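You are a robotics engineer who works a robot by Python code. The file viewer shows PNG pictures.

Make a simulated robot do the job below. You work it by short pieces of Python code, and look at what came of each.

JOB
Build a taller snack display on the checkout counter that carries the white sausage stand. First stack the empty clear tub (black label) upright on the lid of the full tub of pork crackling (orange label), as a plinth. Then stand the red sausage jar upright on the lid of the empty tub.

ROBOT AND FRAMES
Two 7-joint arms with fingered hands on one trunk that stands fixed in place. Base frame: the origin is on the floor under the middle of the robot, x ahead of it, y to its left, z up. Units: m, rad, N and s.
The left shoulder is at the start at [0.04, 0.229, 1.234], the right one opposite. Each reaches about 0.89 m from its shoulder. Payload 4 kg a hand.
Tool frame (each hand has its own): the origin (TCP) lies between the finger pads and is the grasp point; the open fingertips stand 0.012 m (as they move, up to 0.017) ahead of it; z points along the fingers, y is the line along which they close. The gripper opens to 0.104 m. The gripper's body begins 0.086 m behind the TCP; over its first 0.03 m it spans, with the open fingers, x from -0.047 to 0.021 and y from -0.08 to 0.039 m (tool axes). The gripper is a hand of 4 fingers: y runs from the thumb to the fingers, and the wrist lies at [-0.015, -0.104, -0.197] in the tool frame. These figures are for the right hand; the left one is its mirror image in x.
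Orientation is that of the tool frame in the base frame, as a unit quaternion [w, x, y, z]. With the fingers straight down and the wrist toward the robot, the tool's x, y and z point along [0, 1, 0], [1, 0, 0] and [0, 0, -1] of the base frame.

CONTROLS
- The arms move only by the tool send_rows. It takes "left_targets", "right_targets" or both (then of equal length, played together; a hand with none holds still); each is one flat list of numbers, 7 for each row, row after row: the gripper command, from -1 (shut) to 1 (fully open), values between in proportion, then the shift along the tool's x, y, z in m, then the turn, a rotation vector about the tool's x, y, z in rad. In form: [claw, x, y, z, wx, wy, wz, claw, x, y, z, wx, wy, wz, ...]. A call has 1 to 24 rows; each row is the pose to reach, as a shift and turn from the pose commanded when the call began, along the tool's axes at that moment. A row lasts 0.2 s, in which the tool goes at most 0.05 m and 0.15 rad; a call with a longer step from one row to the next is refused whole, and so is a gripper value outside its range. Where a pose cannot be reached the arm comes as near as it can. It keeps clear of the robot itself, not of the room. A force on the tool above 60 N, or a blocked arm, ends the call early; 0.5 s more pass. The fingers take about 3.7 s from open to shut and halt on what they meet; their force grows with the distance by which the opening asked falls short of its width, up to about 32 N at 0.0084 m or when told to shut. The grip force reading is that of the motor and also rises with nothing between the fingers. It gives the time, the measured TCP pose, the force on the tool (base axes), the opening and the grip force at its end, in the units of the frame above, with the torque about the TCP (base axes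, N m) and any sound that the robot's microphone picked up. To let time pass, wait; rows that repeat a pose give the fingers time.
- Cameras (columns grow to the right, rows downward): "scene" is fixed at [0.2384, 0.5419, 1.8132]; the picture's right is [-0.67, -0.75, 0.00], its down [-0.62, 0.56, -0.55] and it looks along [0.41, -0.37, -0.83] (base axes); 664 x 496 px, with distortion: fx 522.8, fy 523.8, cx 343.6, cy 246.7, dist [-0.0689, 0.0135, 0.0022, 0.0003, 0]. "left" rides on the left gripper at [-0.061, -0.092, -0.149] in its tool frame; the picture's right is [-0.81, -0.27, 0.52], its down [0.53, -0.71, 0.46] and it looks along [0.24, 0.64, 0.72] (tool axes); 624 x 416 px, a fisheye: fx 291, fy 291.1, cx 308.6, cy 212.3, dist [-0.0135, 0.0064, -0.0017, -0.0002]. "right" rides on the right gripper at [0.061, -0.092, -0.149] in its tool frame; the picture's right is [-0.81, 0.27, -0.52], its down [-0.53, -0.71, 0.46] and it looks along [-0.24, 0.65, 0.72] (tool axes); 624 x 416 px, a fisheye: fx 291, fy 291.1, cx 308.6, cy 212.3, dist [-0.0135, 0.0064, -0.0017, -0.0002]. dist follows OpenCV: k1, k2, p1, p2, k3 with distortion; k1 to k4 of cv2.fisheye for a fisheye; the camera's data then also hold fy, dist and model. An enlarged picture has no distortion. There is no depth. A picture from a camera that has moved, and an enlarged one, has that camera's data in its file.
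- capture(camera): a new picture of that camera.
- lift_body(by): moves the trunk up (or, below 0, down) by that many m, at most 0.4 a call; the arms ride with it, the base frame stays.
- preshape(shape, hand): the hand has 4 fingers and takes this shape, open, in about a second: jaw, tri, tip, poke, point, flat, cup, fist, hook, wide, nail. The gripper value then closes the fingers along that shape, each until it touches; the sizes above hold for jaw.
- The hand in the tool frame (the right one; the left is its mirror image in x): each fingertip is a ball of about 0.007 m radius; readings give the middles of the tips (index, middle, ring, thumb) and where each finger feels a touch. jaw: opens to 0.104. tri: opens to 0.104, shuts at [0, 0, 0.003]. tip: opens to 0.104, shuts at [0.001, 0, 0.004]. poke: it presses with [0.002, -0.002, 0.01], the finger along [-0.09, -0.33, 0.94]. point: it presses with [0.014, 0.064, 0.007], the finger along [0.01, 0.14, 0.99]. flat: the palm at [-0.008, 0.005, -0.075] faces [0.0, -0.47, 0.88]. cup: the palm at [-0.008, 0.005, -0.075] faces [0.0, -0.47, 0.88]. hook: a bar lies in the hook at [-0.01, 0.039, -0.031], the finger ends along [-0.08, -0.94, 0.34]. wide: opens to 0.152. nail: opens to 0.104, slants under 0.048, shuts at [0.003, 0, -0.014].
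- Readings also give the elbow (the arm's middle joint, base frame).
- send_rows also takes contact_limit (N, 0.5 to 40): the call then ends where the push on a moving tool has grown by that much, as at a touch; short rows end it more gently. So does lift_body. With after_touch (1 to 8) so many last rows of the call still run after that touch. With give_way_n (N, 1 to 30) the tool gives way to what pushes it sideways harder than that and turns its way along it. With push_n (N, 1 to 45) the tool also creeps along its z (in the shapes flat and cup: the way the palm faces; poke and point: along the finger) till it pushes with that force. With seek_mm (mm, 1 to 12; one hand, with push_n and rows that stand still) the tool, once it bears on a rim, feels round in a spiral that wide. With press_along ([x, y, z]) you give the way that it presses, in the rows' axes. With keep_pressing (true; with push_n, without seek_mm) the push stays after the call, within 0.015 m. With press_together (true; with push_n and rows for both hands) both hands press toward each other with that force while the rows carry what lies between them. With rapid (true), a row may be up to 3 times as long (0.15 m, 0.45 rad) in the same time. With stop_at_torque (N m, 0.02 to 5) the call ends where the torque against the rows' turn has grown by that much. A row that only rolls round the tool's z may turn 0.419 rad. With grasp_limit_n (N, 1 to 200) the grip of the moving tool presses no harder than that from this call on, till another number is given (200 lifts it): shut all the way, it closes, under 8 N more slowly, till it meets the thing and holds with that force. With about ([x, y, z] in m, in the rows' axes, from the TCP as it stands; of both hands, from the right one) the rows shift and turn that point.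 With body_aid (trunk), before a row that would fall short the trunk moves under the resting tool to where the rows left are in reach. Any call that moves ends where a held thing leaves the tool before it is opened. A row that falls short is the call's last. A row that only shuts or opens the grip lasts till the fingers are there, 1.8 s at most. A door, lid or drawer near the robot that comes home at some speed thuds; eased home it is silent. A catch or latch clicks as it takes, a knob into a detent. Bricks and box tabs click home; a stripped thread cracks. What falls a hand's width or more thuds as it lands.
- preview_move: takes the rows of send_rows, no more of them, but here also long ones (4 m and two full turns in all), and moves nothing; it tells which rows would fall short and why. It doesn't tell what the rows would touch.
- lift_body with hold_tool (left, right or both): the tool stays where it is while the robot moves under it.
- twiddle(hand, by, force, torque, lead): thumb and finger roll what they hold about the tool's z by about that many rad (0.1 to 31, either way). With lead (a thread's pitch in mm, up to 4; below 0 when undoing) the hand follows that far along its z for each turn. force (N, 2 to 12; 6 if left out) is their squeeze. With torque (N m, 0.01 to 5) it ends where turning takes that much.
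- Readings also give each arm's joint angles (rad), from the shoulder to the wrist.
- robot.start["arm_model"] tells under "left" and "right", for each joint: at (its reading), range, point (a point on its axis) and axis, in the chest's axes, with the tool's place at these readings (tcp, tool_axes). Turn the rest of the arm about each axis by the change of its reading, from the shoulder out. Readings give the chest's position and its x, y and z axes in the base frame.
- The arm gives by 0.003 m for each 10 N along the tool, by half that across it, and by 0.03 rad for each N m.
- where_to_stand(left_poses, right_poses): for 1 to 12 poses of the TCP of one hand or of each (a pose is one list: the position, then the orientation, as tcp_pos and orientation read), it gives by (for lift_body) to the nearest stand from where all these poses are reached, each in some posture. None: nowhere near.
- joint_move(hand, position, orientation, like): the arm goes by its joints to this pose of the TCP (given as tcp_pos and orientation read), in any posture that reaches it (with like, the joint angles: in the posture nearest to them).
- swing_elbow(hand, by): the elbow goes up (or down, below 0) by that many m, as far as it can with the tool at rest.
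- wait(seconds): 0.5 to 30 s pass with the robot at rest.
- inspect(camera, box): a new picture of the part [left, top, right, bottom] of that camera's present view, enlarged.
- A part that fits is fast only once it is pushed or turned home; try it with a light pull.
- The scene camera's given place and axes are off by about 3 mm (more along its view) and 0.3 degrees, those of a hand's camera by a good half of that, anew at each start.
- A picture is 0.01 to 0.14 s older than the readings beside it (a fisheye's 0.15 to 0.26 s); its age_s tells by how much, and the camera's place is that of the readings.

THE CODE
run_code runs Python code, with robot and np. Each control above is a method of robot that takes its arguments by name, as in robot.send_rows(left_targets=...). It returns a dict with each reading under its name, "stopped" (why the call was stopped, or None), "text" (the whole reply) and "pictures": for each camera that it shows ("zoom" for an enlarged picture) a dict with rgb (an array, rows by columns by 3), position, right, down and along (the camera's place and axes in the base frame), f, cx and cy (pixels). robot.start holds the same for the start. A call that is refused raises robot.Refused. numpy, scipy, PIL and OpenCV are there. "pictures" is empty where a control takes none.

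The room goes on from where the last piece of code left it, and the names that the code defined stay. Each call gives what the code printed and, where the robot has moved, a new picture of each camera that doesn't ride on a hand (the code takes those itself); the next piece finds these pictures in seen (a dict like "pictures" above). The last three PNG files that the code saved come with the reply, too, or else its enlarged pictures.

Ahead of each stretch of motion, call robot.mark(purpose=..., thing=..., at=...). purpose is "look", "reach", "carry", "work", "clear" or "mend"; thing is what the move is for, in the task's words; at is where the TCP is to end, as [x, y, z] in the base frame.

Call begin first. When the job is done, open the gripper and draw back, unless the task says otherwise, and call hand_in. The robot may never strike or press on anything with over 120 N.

Request:
begin()

```text
The code runs in /workdir/runs/start0.
time_s: 0.0
left_tcp_pos: [0.3872, 0.4405, 1.2793]
left_orientation: [-0.001, 0.707, 0.707, 0.002]
left_force: [-0.5, -0.2, -0.4]
left_ft_torque: [-0.01, -0.01, 0.04]
left_gripper_width: 0.1036
left_grasp_force: 0.1
left_shape: jaw
left_fingertips: [[-0.006, 0.0587, 0.0029], [0.0113, 0.0588, 0.0033], [0.0278, 0.0596, 0.0001], [0.0004, -0.0592, 0.0017]]
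left_joint angles: [0.52, 1.639, 0.271, 2.03, 1.686, -1.658, 0.475]
left_elbow: [0.0487, 0.5731, 1.2738]
right_tcp_pos: [0.452, 0.024, 1.2912]
right_orientation: [0.001, 0.708, 0.707, -0.001]
right_force: [0.2, -0.4, 0.7]
right_ft_torque: [0.02, 0.02, -0.02]
right_gripper_width: 0.1037
right_grasp_force: 0.1
right_shape: jaw
right_fingertips: [[0.0063, 0.058, 0.0027], [-0.0111, 0.0592, 0.0037], [-0.0274, 0.0592, 0.0002], [-0.0003, -0.0591, 0.0025]]
right_joint angles: [2.171, 0.298, -1.422, 1.819, -1.595, 1.714, -1.63]
right_elbow: [0.3187, -0.3026, 1.4286]
trunk travel left (down, up): [-0.439, 0.068]
chest position: [0.0169, 0.0008, 1.2337]
chest axes: [[0.9999, 0.0, -0.0134], [0.0, 1.0, 0.0], [0.0134, 0.0, 0.9999]]
at 0 s; pictures: scene
```

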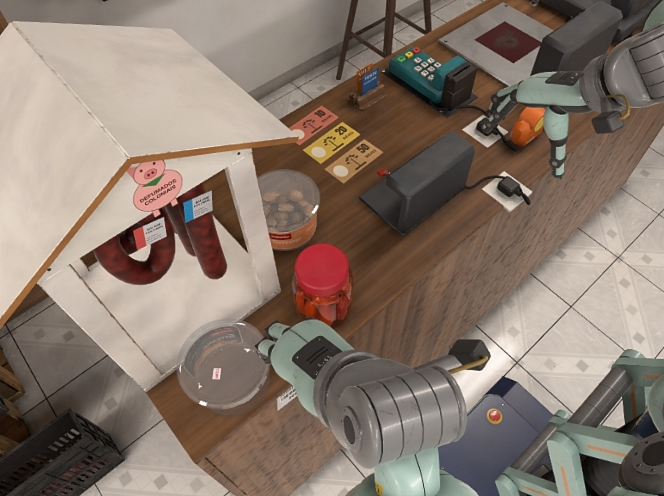

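```python
import numpy as np, cv2
from PIL import Image
print(robot.start.keys())
print(robot.start['arm_model'])
p=robot.start['pictures']['scene']
print({k:v for k,v in p.items() if k!='rgb'})
r=robot.inspect(camera='scene',box=[160,150,400,430])
print(r['text'])
z=r['pictures']['zoom']; print({k:v for k,v in z.items() if k!='rgb'}, z['rgb'].shape)
Image.fromarray(z['rgb']).save('a.png')
L0=robot.capture(camera='left')['pictures']['left']
R0=robot.capture(camera='right')['pictures']['right']
Image.fromarray(L0['rgb']).save('b.png')
Image.fromarray(R0['rgb']).save('c.png')
print({k:v for k,v in L0.items() if k!='rgb'})
print({k:v for k,v in R0.items() if k!='rgb'})
```

```text
dict_keys(['stopped', 'text', 'time_s', 'left_tcp_pos', 'left_orientation', 'left_force', 'left_ft_torque', 'left_gripper_width', 'left_grasp_force', 'left_shape', 'left_fingertips', 'left_joint angles', 'left_elbow', 'right_tcp_pos', 'right_orientation', 'right_force', 'right_ft_torque', 'right_gripper_width', 'right_grasp_force', 'right_shape', 'right_fingertips', 'right_joint angles', 'right_elbow', 'trunk travel left (down, up)', 'chest position', 'chest axes', 'pictures', 'arm_model'])
{'left': {'at': [0.51976, 1.63817, 0.2707, 2.02895, 1.68546, -1.65841, 0.47525], 'range': [[-1.15192, 2.96706], [-0.40143, 2.56563], [-2.56563, 2.56563], [0.03491, 2.51327], [-2.86234, 2.86234], [-2.00713, 2.00713], [-3.00197, 3.00197]], 'point': [[0.0235, 0.1579, 0.0007], [0.0235, 0.2288, 0.0007], [0.0199, 0.332, 0.0067], [0.0328, 0.572, 0.0426], [0.1056, 0.5528, 0.1164], [0.2424, 0.4547, 0.2493], [0.2767, 0.4549, 0.2063]], 'axis': [[0.0, -1.0, 0.0], [0.8612, 0.0, 0.5083], [0.0342, -0.9977, -0.058], [0.7189, 0.0648, -0.6921], [-0.6378, 0.4575, -0.6196], [-0.3569, -0.8884, -0.2886], [-0.6241, -0.0031, 0.7813]],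 'slides': [False, False, False, False, False, False, False], 'tcp': [0.3524, 0.4404, 0.055], 'tool_axes': [[-0.0006, 1.0, 0.0034], [0.9996, 0.0005, 0.0282], [0.0282, 0.0035, -0.9996]]}, 'right': {'at': [2.17032, 0.29932, -1.42227, 1.81793, -1.59523, 1.71339, -1.62944], 'range': [[-1.15192, 2.96706], [-0.40143, 2.56563], [-2.56563, 2.56563], [0.03491, 2.51327], [-2.86234, 2.86234], [-2.00713, 2.00713], [-3.00197, 3.00197]], 'point': [[0.0235, -0.158, 0.0007], [0.0235, -0.229, 0.0007], [0.1043, -0.2594, 0.0575], [0.2974, -0.3018, 0.1988], [0.3173, -0.2037, 0.2319], [0.3082, 0.0084, 0.2631], [0.3425, 0.0083, 0.2202]], 'axis': [[0.0, -1.0, 0.0], [0.5753, 0.0, -0.818], [0.7816, -0.2949, 0.5497], [-0.6046, -0.1415, 0.7838], [-0.0425, 0.9884, 0.1456], [-0.7803, 0.0582, -0.6226], [0.6236, -0.0018, -0.7817]], 'slides': [False, False, False, False, False, False, False], 'tcp': [0.4181, 0.0229, 0.0688], 'tool_axes': [[0.0008, 1.0, -0.0017], [0.9996, -0.0008, 0.0276], [0.0276, -0.0017, -0.9996]]}}
{'position': array([0.2384, 0.5419, 1.8132]), 'right': array([-0.6657, -0.7462,  0.    ]), 'down': array([-0.623 ,  0.5558, -0.5504]), 'along': array([ 0.4107, -0.3664, -0.8349]), 'f': 522.8, 'cx': 343.6, 'cy': 246.7, 'fy': 523.8, 'dist': array([-0.0689,  0.0135,  0.0022,  0.0003,  0.    ]), 'model': 'radial', 'age_s': 0.028}
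1.76 times; it has an f, cx and cy of its own
{'position': array([0.2384, 0.5419, 1.8132]), 'right': array([-0.6657, -0.7462,  0.    ]), 'down': array([-0.623 ,  0.5558, -0.5504]), 'along': array([ 0.4107, -0.3664, -0.8349]), 'f': 918.7, 'cx': 445.9, 'cy': 172.0, 'age_s': 0.028} (498, 664, 3)
{'position': array([0.2945, 0.3772, 1.4276]), 'right': array([-0.274 , -0.8083, -0.5212]), 'down': array([-0.7135,  0.5343, -0.4534]), 'along': array([ 0.6448,  0.2476, -0.723 ]), 'f': 291.0, 'cx': 308.6, 'cy': 212.3, 'fy': 291.1, 'dist': array([-0.0135,  0.0064, -0.0017, -0.0002]), 'model': 'fisheye', 'age_s': 0.17}
{'position': array([0.3603, 0.0849, 1.4405]), 'right': array([ 0.2729, -0.8098,  0.5194]), 'down': array([-0.7137, -0.5324, -0.4551]), 'along': array([ 0.6451, -0.2465, -0.7232]), 'f': 291.0, 'cx': 308.6, 'cy': 212.3, 'fy': 291.1, 'dist': array([-0.0135,  0.0064, -0.0017, -0.0002]), 'model': 'fisheye', 'age_s': 0.19}
at 0 s; pictures: a.png, b.png, c.png
```

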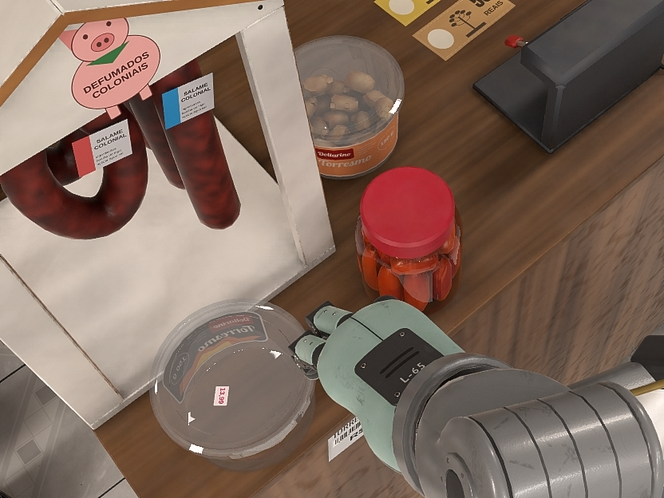

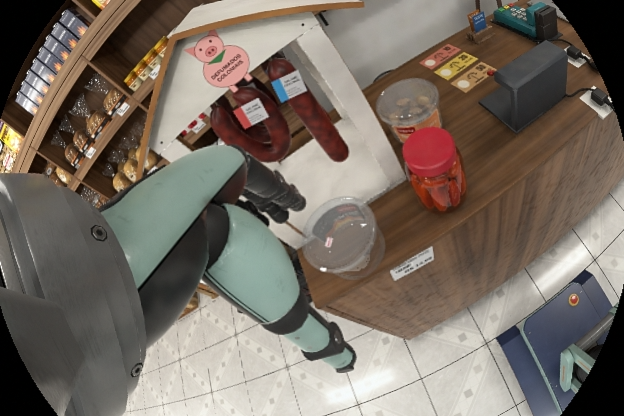

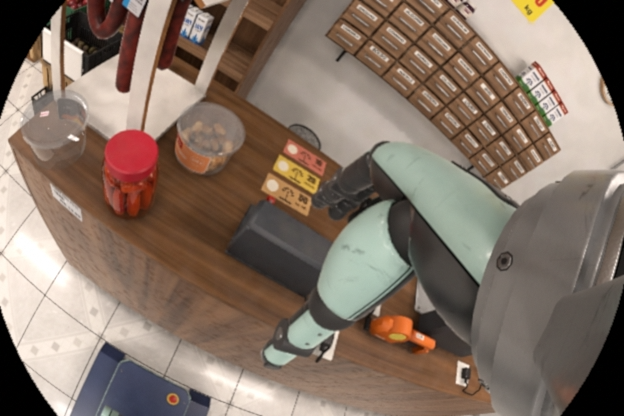

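```python
S0=robot.start['pictures']['scene']
def zoom(cam,box,fn=None):
    z=robot.inspect(camera=cam,box=box)['pictures']['zoom']
    if fn: Image.fromarray(z['rgb']).save(fn)
    return z
def ray(p,u,v):
    K=np.array([[p['f'],0,p['cx']],[0,p.get('fy',p['f']),p['cy']],[0,0,1.]])
    pt=np.array([[[u,v]]],float)
    m=p.get('model')
    if m=='fisheye': x,y=cv2.fisheye.undistortPoints(pt,K,np.array(p['dist'],float))[0,0]
    elif m=='radial': x,y=cv2.undistortPoints(pt,K,np.array(p['dist'],float))[0,0]
    else: x,y=(u-p['cx'])/K[0,0],(v-p['cy'])/K[1,1]
    d=x*np.array(p['right'])+y*np.array(p['down'])+np.array(p['along'])
    return np.array(p['position']),d/np.linalg.norm(d)
def proj(p,P):
    P=np.atleast_2d(np.array(P,float))-np.array(p['position'])
    C=np.stack([P@p['right'],P@p['down'],P@p['along']],1)
    K=np.array([[p['f'],0,p['cx']],[0,p.get('fy',p['f']),p['cy']],[0,0,1.]])
    m=p.get('model')
    if m=='fisheye': return cv2.fisheye.projectPoints(C[None],np.zeros(3),np.zeros(3),K,np.array(p['dist'],float))[0][0]
    d=np.array(p['dist'],float) if m=='radial' else np.zeros(5)
    return cv2.projectPoints(C,np.zeros(3),np.zeros(3),K,d)[0][:,0]
def tri(*obs):
    A=np.zeros((3,3));b=np.zeros(3);rs=[]
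    for p,u,v in obs:
        o,d=ray(p,u,v);M=np.eye(3)-np.outer(d,d);A+=M;b+=M@o;rs.append((o,M))
    X=np.linalg.solve(A,b)
    return X,[round(float(np.linalg.norm(M@(X-o))),4) for o,M in rs]
def onz(p,u,v,z):
    o,d=ray(p,u,v);return o+d*(z-o[2])/d[2]
zS_e=zoom('scene',[160,305,300,425],'a.png')
zL_e=zoom('left',[285,185,405,290],'b.png')
zR_e=zoom('right',[5,80,115,180],'c.png')
for z in (zS_e,zL_e,zR_e): print({k:v for k,v in z.items() if k!='rgb'}, z['rgb'].shape)
```

```text
{'position': array([0.2384, 0.5419, 1.8132]), 'right': array([-0.6657, -0.7462,  0.    ]), 'down': array([-0.623 ,  0.5558, -0.5504]), 'along': array([ 0.4107, -0.3664, -0.8349]), 'f': 2131.7, 'cx': 800.9, 'cy': -237.6, 'age_s': 0.028} (498, 664, 3)
{'position': array([0.2945, 0.3772, 1.4276]), 'right': array([-0.274 , -0.8083, -0.5212]), 'down': array([-0.7135,  0.5343, -0.4534]), 'along': array([ 0.6448,  0.2476, -0.723 ]), 'f': 1427.9, 'cx': 118.9, 'cy': 178.0, 'age_s': 0.17} (624, 624, 3)
{'position': array([0.3603, 0.0849, 1.4405]), 'right': array([ 0.2729, -0.8098,  0.5194]), 'down': array([-0.7137, -0.5324, -0.4551]), 'along': array([ 0.6451, -0.2465, -0.7232]), 'f': 310.1, 'cx': 664.9, 'cy': 664.9, 'age_s': 0.19} (624, 624, 3)
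at 0 s; pictures: a.png, b.png, c.png
```

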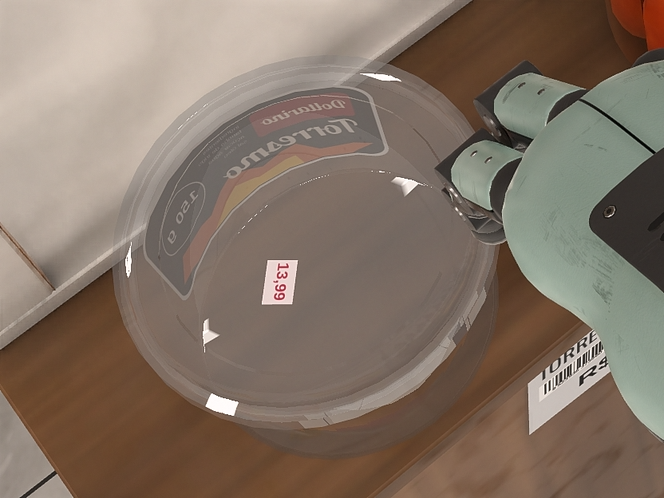

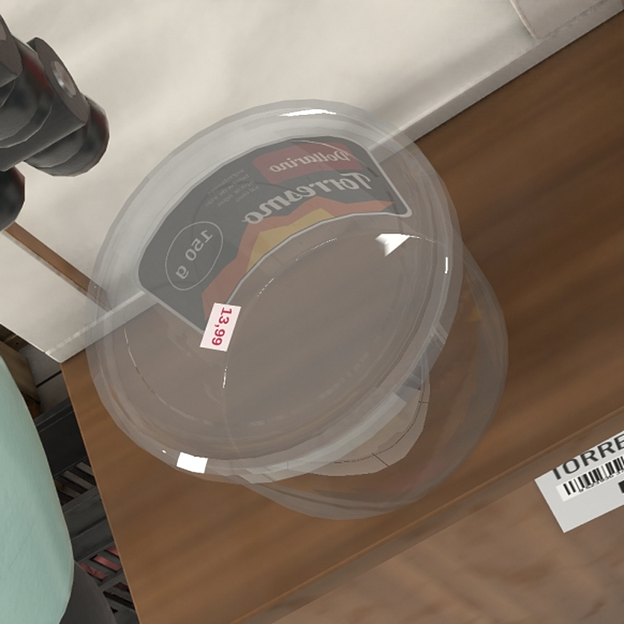

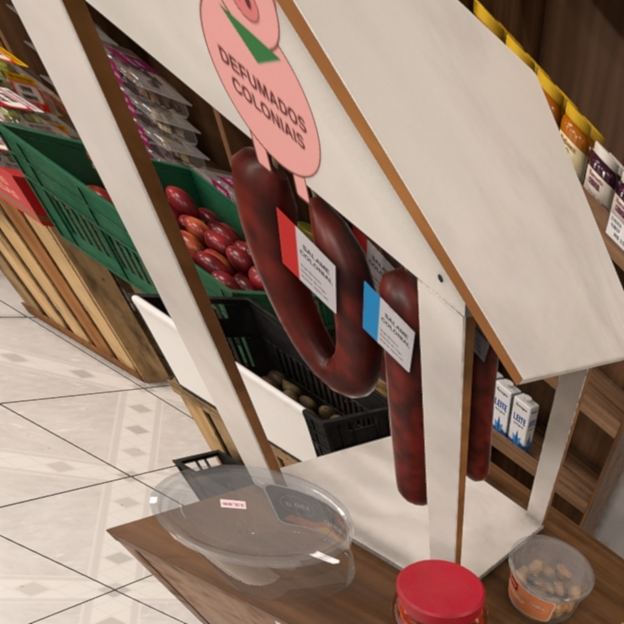

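```python
zS_f=zoom('scene',[235,160,355,260],'a.png')
zL_f=zoom('left',[360,65,465,155],'b.png')
zR_f=zoom('right',[160,90,265,185],'c.png')
```

```text
at 0 s; pictures: a.png, b.png, c.png
```

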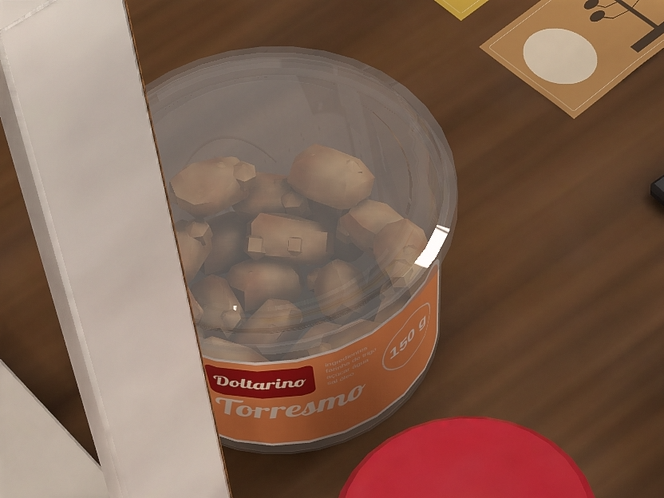

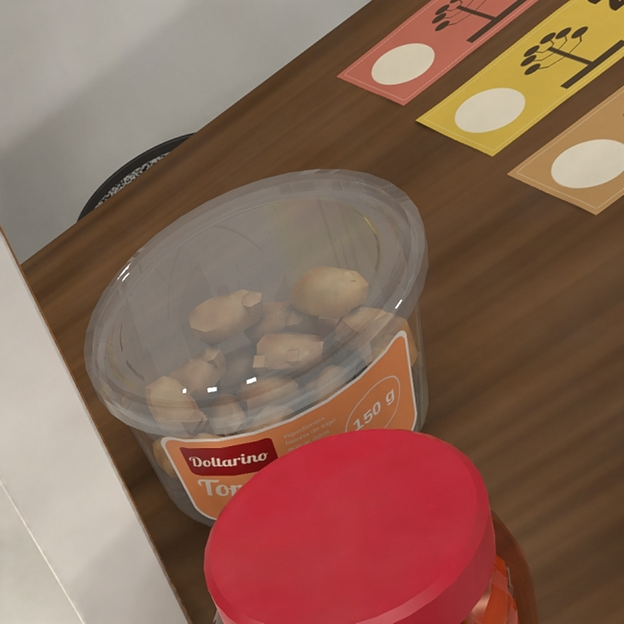

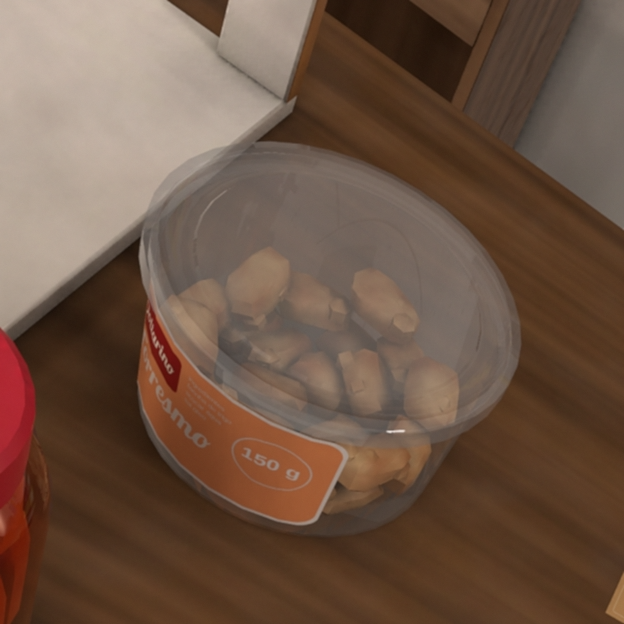

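```python
zS_j=zoom('scene',[265,235,385,335],'a.png')
zL_j=zoom('left',[385,118,490,220],'b.png')
zR_j=zoom('right',[80,120,185,225],'c.png')
```

```text
at 0 s; pictures: a.png, b.png, c.png
```

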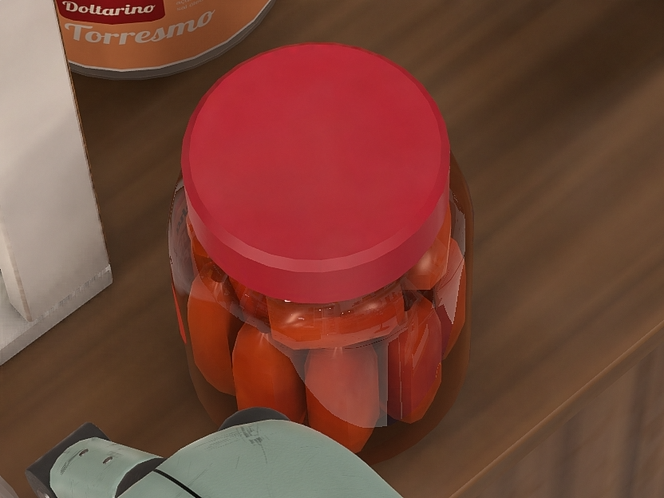

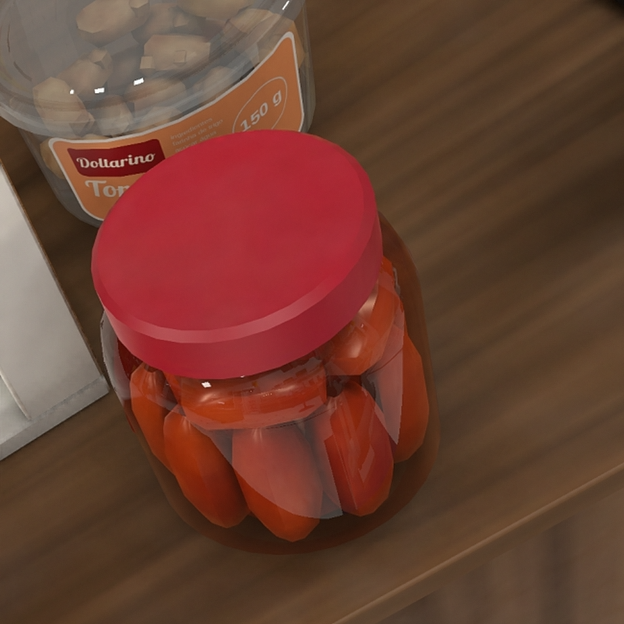

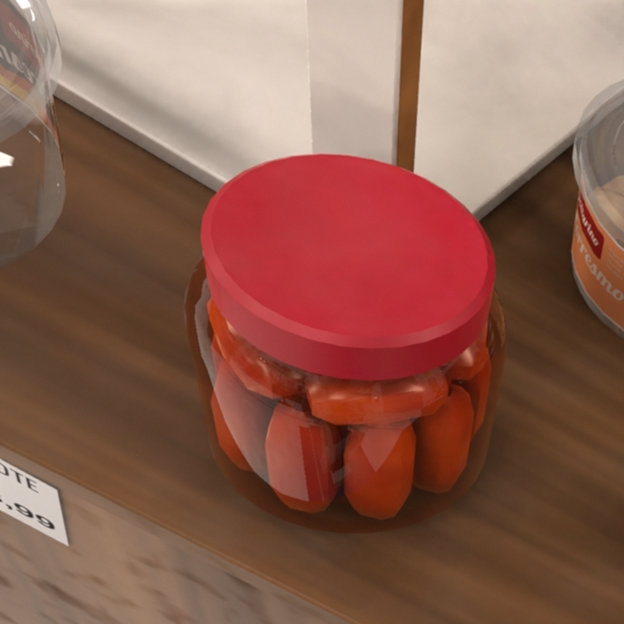

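```python
from scipy.optimize import least_squares
print('note corner',tri((zS_f,479,47),(zL_f,508,174)))
print('note corner2',tri((zS_f,574,118),(zL_f,597,214),(zR_f,607,612)))
print('note corner3',tri((zS_f,461,20),(zL_f,493,155)))
print('price',tri((zS_e,279.5,282),(zL_e,220,327),(zR_e,233,504)))
print('stand base corner',tri((zS_j,112,283),(zL_j,108,392)))
def fitc(obs,x0,zfix=None):
    def res(x):
        z=x[2] if zfix is None else zfix
        out=[]
        for p,pts in obs:
            for u,v in pts:
                P=onz(p,u,v,z);out.append(np.hypot(P[0]-x[0],P[1]-x[1])-x[3])
        if zfix is not None: out.append(x[2]-zfix)
        return np.array(out)
    s=least_squares(res,x0);return s.x.round(4),np.abs(s.fun).max().round(4),s.fun.std().round(4)
print('jar lid',fitc([(zS_j,[(182,165),(316,43),(449,150),(320,271),(230,247),(410,230),(230,72),(405,70)]),
 (zL_j,[(92,265),(260,130),(377,205),(190,343),(300,309),(150,170),(120,320)]),
 (zR_j,[(201,235),(325,154),(495,270),(380,348),(260,311),(440,187)])],[.6,.3,1,.05]))
print('full lid',fitc([(zS_f,[(280,46),(457,195),(400,85),(180,68),(430,270)]),
 (zL_f,[(85,355),(325,169),(427,245),(200,205),(130,262),(400,192)]),
 (zR_f,[(142,235),(270,142),(520,335),(400,180),(480,250),(180,170)])],[.7,.3,1,.06]))
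print('empty lid',fitc([(zS_e,[(112,270),(330,56),(200,102),(140,170),(440,98),(150,365)]),
 (zL_e,[(86,330),(300,99),(463,255),(180,140),(110,225),(420,150),(120,430)]),
 (zR_e,[(150,500),(353,525),(230,464),(300,480)])],[.5,.5,1,.06]))
```

```text
note corner (array([0.88790307, 0.02816267, 0.88544837]), [0.0047, 0.0047])
note corner2 (array([0.81370438, 0.03359477, 0.90233132]), [0.0049, 0.0056, 0.0029])
note corner3 (array([0.90510685, 0.02474606, 0.88753686]), [0.0048, 0.0048])
price (array([0.5888776 , 0.50414155, 1.00228453]), [0.0035, 0.0047, 0.0014])
stand base corner (array([0.68400407, 0.31125928, 0.90688306]), [0.0048, 0.0048])
jar lid (array([0.6065, 0.2664, 1.0536, 0.0456]), np.float64(0.0059), np.float64(0.0031))
full lid (array([0.812 , 0.2049, 0.9897, 0.08  ]), np.float64(0.0059), np.float64(0.0037))
empty lid (array([0.5995, 0.484 , 1.0005, 0.0766]), np.float64(0.0048), np.float64(0.0025))
at 0 s; pictures: none, as the robot has not moved
```

```python
zS_n=zoom('scene',[280,95,400,190],'a.png')
zL_n=zoom('left',[412,25,502,105],'b.png')
zR_n=zoom('right',[250,130,340,220],'c.png')
```

```text
at 0 s; pictures: a.png, b.png, c.png
```

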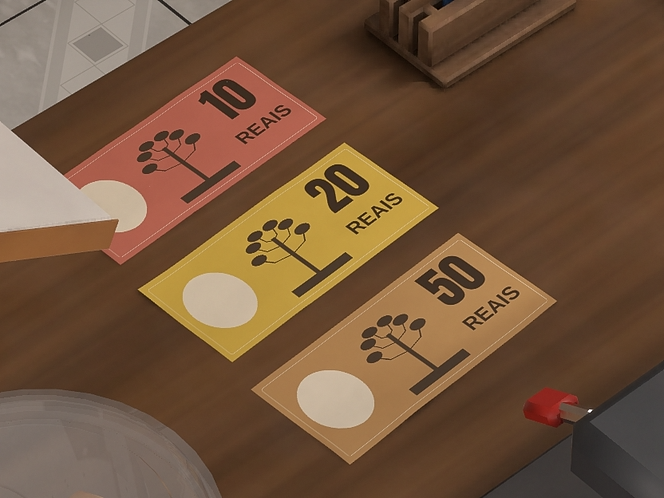

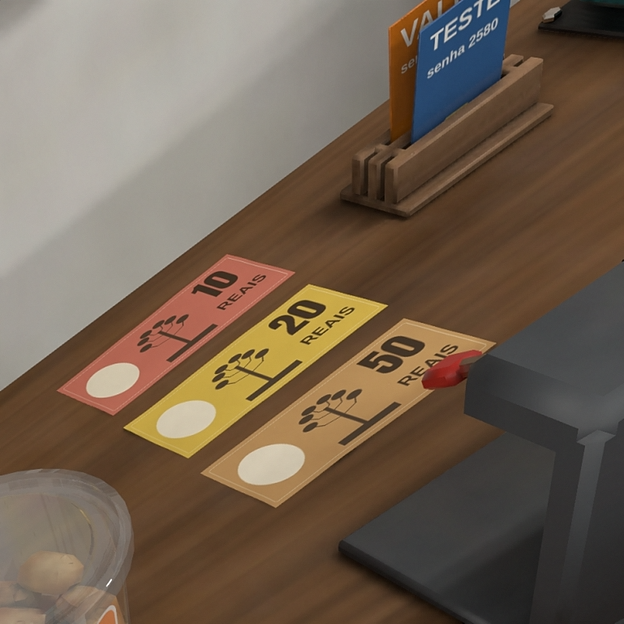

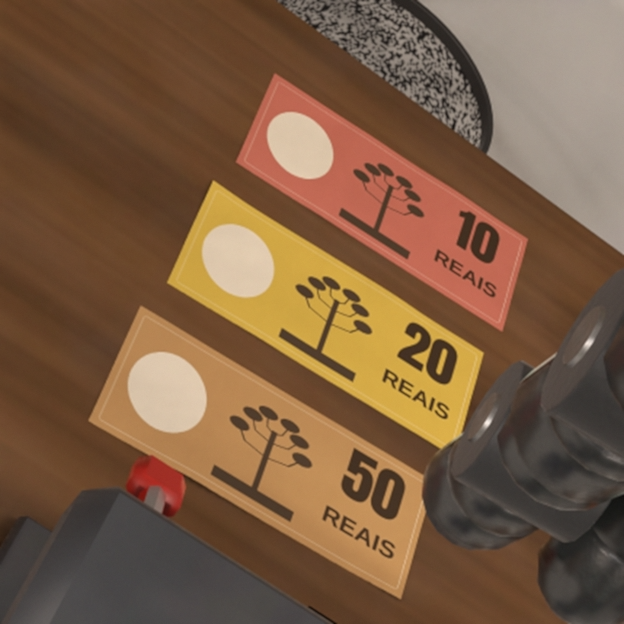

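```python
zS_r=zoom('scene',[0,10,340,330],'a.png')
zL_r=zoom('left',[130,0,400,220],'b.png')
zR_r=zoom('right',[60,0,280,160],'c.png')
```

```text
at 0 s; pictures: a.png, b.png, c.png
```

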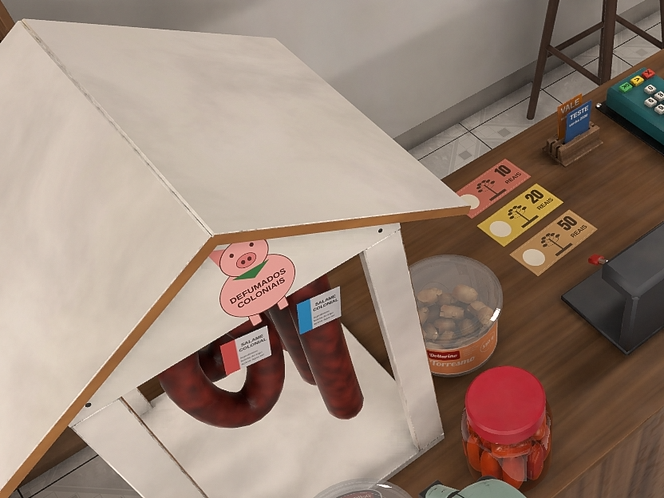

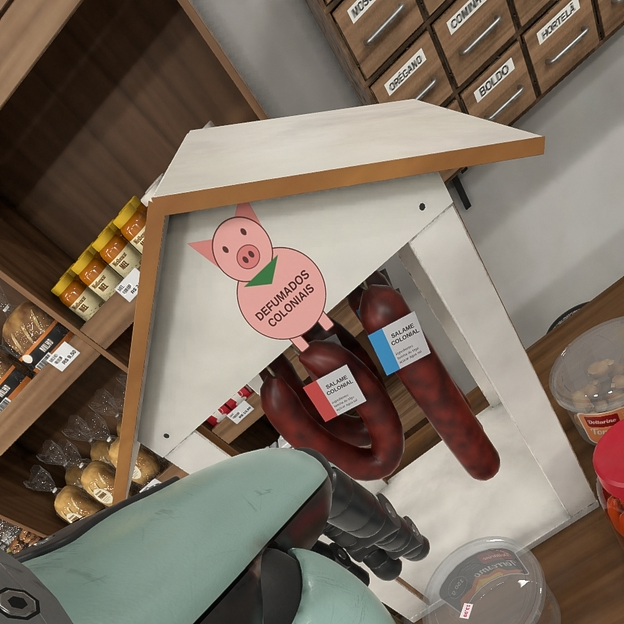

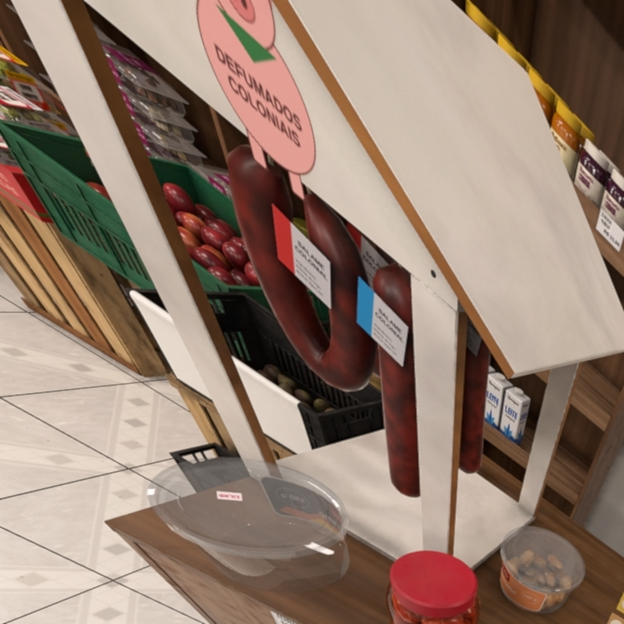

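```python
from scipy.spatial.transform import Rotation as Rot
def camid(p):
    return 0 if p['position'][2]>1.8 else (1 if p['position'][1]>0.3 else 2)
T=[
 ('n',[(zS_n,239,56),(zL_n,227,254),(zR_n,528,239)]),
 ('n',[(zS_n,326,119),(zL_n,296,272),(zR_n,502,330)]),
 ('n',[(zS_n,120,265),(zL_n,112,415),(zR_n,236,161)]),
 ('n',[(zL_n,57,390),(zR_n,275,73)]),
 ('n',[(zS_n,345,142),(zL_n,309,284),(zR_n,484,353)]),
 ('n',[(zS_n,438,208),(zL_n,388,305)]),
 ('n',[(zS_n,233,362),(zL_n,188,458),(zR_n,167,283)]),
 ('n',[(zS_n,138,290),(zL_n,123,428),(zR_n,213,181)]),
 ('n',[(zS_n,458,233),(zL_n,405,319)]),
 ('n',[(zS_n,557,301),(zL_n,496,343),(zR_n,402,599)]),
 ('n',[(zS_n,350,464),(zL_n,276,508),(zR_n,89,419)]),
 ('n',[(zS_n,251,389),(zL_n,201,473),(zR_n,141,306)]),
 ('price',[(zS_e,279.5,282),(zL_e,220,327),(zR_e,233,504)]),
 ('basecorner',[(zS_j,112,283),(zL_j,108,392)]),
 ('screwR',[(zS_r,380.5,230.5),(zL_r,422.5,207),(zR_r,433,273)]),
 ('screwL',[(zS_r,88,404.5),(zL_r,166.5,436)]),
 ('eave front top',[(zS_r,471,206),(zL_r,545,136),(zR_r,512,375)]),
 ('eave back top',[(zS_r,275,38),(zL_r,418,99)]),
 ('ridge front',[(zS_r,212,235),(zL_r,152,198)]),
 ('blue tag TL',[(zS_r,296,304),(zL_r,368,335),(zR_r,358,276)]),
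 ('blue tag BR',[(zS_r,341,316),(zL_r,430,352),(zR_r,404,368)]),
 ('red tag TL',[(zS_r,220,346),(zL_r,303,387),(zR_r,273,204)]),
 ('red tag BR',[(zS_r,272,354),(zL_r,366,399),(zR_r,331,309)]),
]
def corr(p,c):
    q=dict(p);R=Rot.from_rotvec(c[3:]).as_matrix()
    q['position']=np.array(p['position'])+c[:3]
    for k in('right','down','along'):q[k]=R@np.array(p[k])
    return q
def res(x):
    C=x[:18].reshape(3,6);out=[]
    for n,ob in T:
        o2=[(corr(p,C[camid(p)]),u,v) for p,u,v in ob]
        X,_=tri(*o2)
        if n=='n': out.append((X[2]-x[18])/0.001)
        for p,u,v in o2: out+=list((proj(p,X)[0]-[u,v])/1.2)
    out+=list(C[0]/([.003]*3+[.005]*3))+list(C[1]/([.0017]*3+[.003]*3))+list(C[2]/([.0017]*3+[.003]*3))
    return np.array(out)
s=least_squares(res,np.r_[np.zeros(18),.9],x_scale=.003)
C=s.x[:18].reshape(3,6);print(C.round(4),s.x[18],s.fun.std(),np.abs(s.fun).max())
def cc(p): return corr(p,C[camid(p)])
for n,ob in T: 
    X,e=tri(*[(cc(p),u,v) for p,u,v in ob]);print(n,X.round(4),e)
def fc(obs,x0,zfix=None): return fitc([(cc(p),q) for p,q in obs],x0,zfix)
print('jar lid',fc([(zS_j,[(182,165),(316,43),(449,150),(320,271),(230,247),(410,230),(230,72),(405,70)]),
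 (zL_j,[(92,265),(260,130),(377,205),(190,343),(300,309),(150,170),(120,320)]),
 (zR_j,[(201,235),(325,154),(495,270),(380,348),(260,311),(440,187)])],[.6,.3,1,.05]))
print('full lid',fc([(zS_f,[(280,46),(457,195),(400,85),(180,68),(430,270)]),
 (zL_f,[(85,355),(325,169),(427,245),(200,205),(130,262),(400,192)]),
 (zR_f,[(142,235),(270,142),(520,335),(400,180),(480,250),(180,170)])],[.7,.3,1,.06]))
print('empty lid',fc([(zS_e,[(112,270),(330,56),(200,102),(140,170),(440,98),(150,365)]),
 (zL_e,[(86,330),(300,99),(463,255),(180,140),(110,225),(420,150),(120,430)]),
 (zR_e,[(150,500),(353,525),(230,464),(300,480)])],[.5,.5,1,.06]))
```

```text
[[-0.002   0.0001  0.0007  0.0045  0.0011  0.0045]
 [ 0.001  -0.0004  0.0004 -0.0033 -0.0022 -0.0005]
 [-0.0004  0.0004 -0.0006  0.0003  0.0038 -0.0012]] 0.9009659496601061 0.4251359879514239 1.6965870663455673
n [ 1.0434 -0.0948  0.9015] [0.0005, 0.0005, 0.0001]
n [ 0.9822 -0.0987  0.9012] [0.0003, 0.0003, 0.0003]
n [0.9735 0.0356 0.901 ] [0.0003, 0.0003, 0.0002]
n [1.0343 0.0396 0.9013] [0.0001, 0.0001]
n [ 0.9649 -0.0953  0.9004] [0.0001, 0.0001, 0.0001]
n [ 0.902  -0.0982  0.9019] [0.0002, 0.0002]
n [0.893  0.0353 0.901 ] [0.0001, 0.0003, 0.0002]
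n [0.9554 0.0395 0.9012] [0.0001, 0.0001, 0.0001]
n [ 0.8858 -0.0961  0.8993] [0.0003, 0.0003]
n [ 0.8236 -0.0997  0.9009] [0.0004, 0.0003, 0.0002]
n [0.8134 0.0353 0.9012] [0.0001, 0.0003, 0.0003]
n [0.8754 0.0393 0.9007] [0.0002, 0.0002, 0.0001]
price [0.5901 0.5065 0.9984] [0.0001, 0.0002, 0.0001]
basecorner [0.6869 0.3122 0.9024] [0.0, 0.0]
screwR [0.6863 0.3305 1.3086] [0.0003, 0.0006, 0.0006]
screwL [0.6871 0.598  1.3078] [0.0003, 0.0003]
eave front top [0.6658 0.2461 1.2968] [0.0006, 0.0009, 0.0014]
eave back top [1.0162 0.2423 1.292 ] [0.0011, 0.0011]
ridge front [0.6682 0.4635 1.4122] [0.0001, 0.0001]
blue tag TL [0.7104 0.4172 1.2548] [0.0003, 0.0004, 0.0003]
blue tag BR [0.7113 0.3813 1.2057] [0.0007, 0.0008, 0.0005]
red tag TL [0.7155 0.4918 1.2545] [0.0003, 0.0002, 0.0005]
red tag BR [0.7148 0.4555 1.2074] [0.0001, 0.0004, 0.0003]
jar lid (array([0.6064, 0.2676, 1.0528, 0.0454]), np.float64(0.0013), np.float64(0.0006))
full lid (array([0.806 , 0.2057, 0.9966, 0.0765]), np.float64(0.0017), np.float64(0.0008))
empty lid (array([0.6008, 0.486 , 0.9968, 0.0771]), np.float64(0.0031), np.float64(0.0015))
at 0 s; pictures: none, as the robot has not moved
```

```python
ZC=0.9005
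print('empty base',fc([(zS_e,[(330,458),(400,444),(450,412),(485,365),(280,449)]),(zL_e,[(360,519),(430,497),(480,445),(508,370),(300,508),(500,310)])],[.6,.48,.9,.06],ZC+.002))
print('full base',fc([(zS_f,[(270,453),(330,445),(380,423),(230,448)]),(zR_f,[(320,537),(250,520),(190,485),(380,526),(150,435)]),(zL_f,[(200,523)])],[.8,.2,.9,.06],ZC+.002))
print('jar base',fc([(zL_j,[(290,555),(350,543),(400,508),(230,546),(430,460)]),(zR_j,[(370,534),(300,522),(240,488),(440,515),(480,470)])],[.6,.27,.9,.06],ZC+.005))
print('edge',onz(cc(zL_j),330,622,ZC),onz(cc(zL_j),620,464,ZC),onz(cc(zR_e),108,530,ZC),onz(cc(zS_j),660,325,ZC))
def circ(c,z,r,n=90):
    t=np.linspace(0,2*np.pi,n);return np.stack([c[0]+r*np.cos(t),c[1]+r*np.sin(t),np.full(n,z)],1)
def over(p,curves,fn=None,sc=2,q=None):
    im=cv2.resize(p['rgb'],None,fx=sc,fy=sc,interpolation=cv2.INTER_CUBIC)
    cols=[(0,255,0),(0,255,255),(255,255,0),(255,0,255),(0,0,255),(255,255,255)]
    for i,cu in enumerate(curves):
        for u,v in proj(q if q is not None else cc(p),cu):
            if abs(u)<5000 and abs(v)<5000: cv2.circle(im,(int(round((u+.5)*sc-.5)),int(round((v+.5)*sc-.5))),1,cols[i%6],-1)
    if fn: Image.fromarray(im).save(fn)
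    return im
E=np.array([.6008,.486]);F=np.array([.806,.2057]);J=np.array([.6064,.2676])
tub=lambda c,z0=ZC:[circ(c,z0+.096,.0765),circ(c,z0+.088,.0765),circ(c,z0+.002,.066)]
over(zS_e,tub(E),'a.png');over(zL_e,tub(E),'b.png');over(zR_f,tub(F),'c.png')
```

```text
empty base (array([0.5995, 0.4853, 0.9025, 0.0637]), np.float64(0.0009), np.float64(0.0005))
full base (array([0.8084, 0.2058, 0.9025, 0.0659]), np.float64(0.0006), np.float64(0.0003))
jar base (array([0.6078, 0.2673, 0.9055, 0.0528]), np.float64(0.0012), np.float64(0.0005))
edge [0.53174118 0.29983843 0.9005    ] [0.53105039 0.18283049 0.9005    ] [0.53060247 0.61726349 0.9005    ] [0.53026887 0.16214067 0.9005    ]
at 0 s; pictures: a.png, b.png, c.png
```

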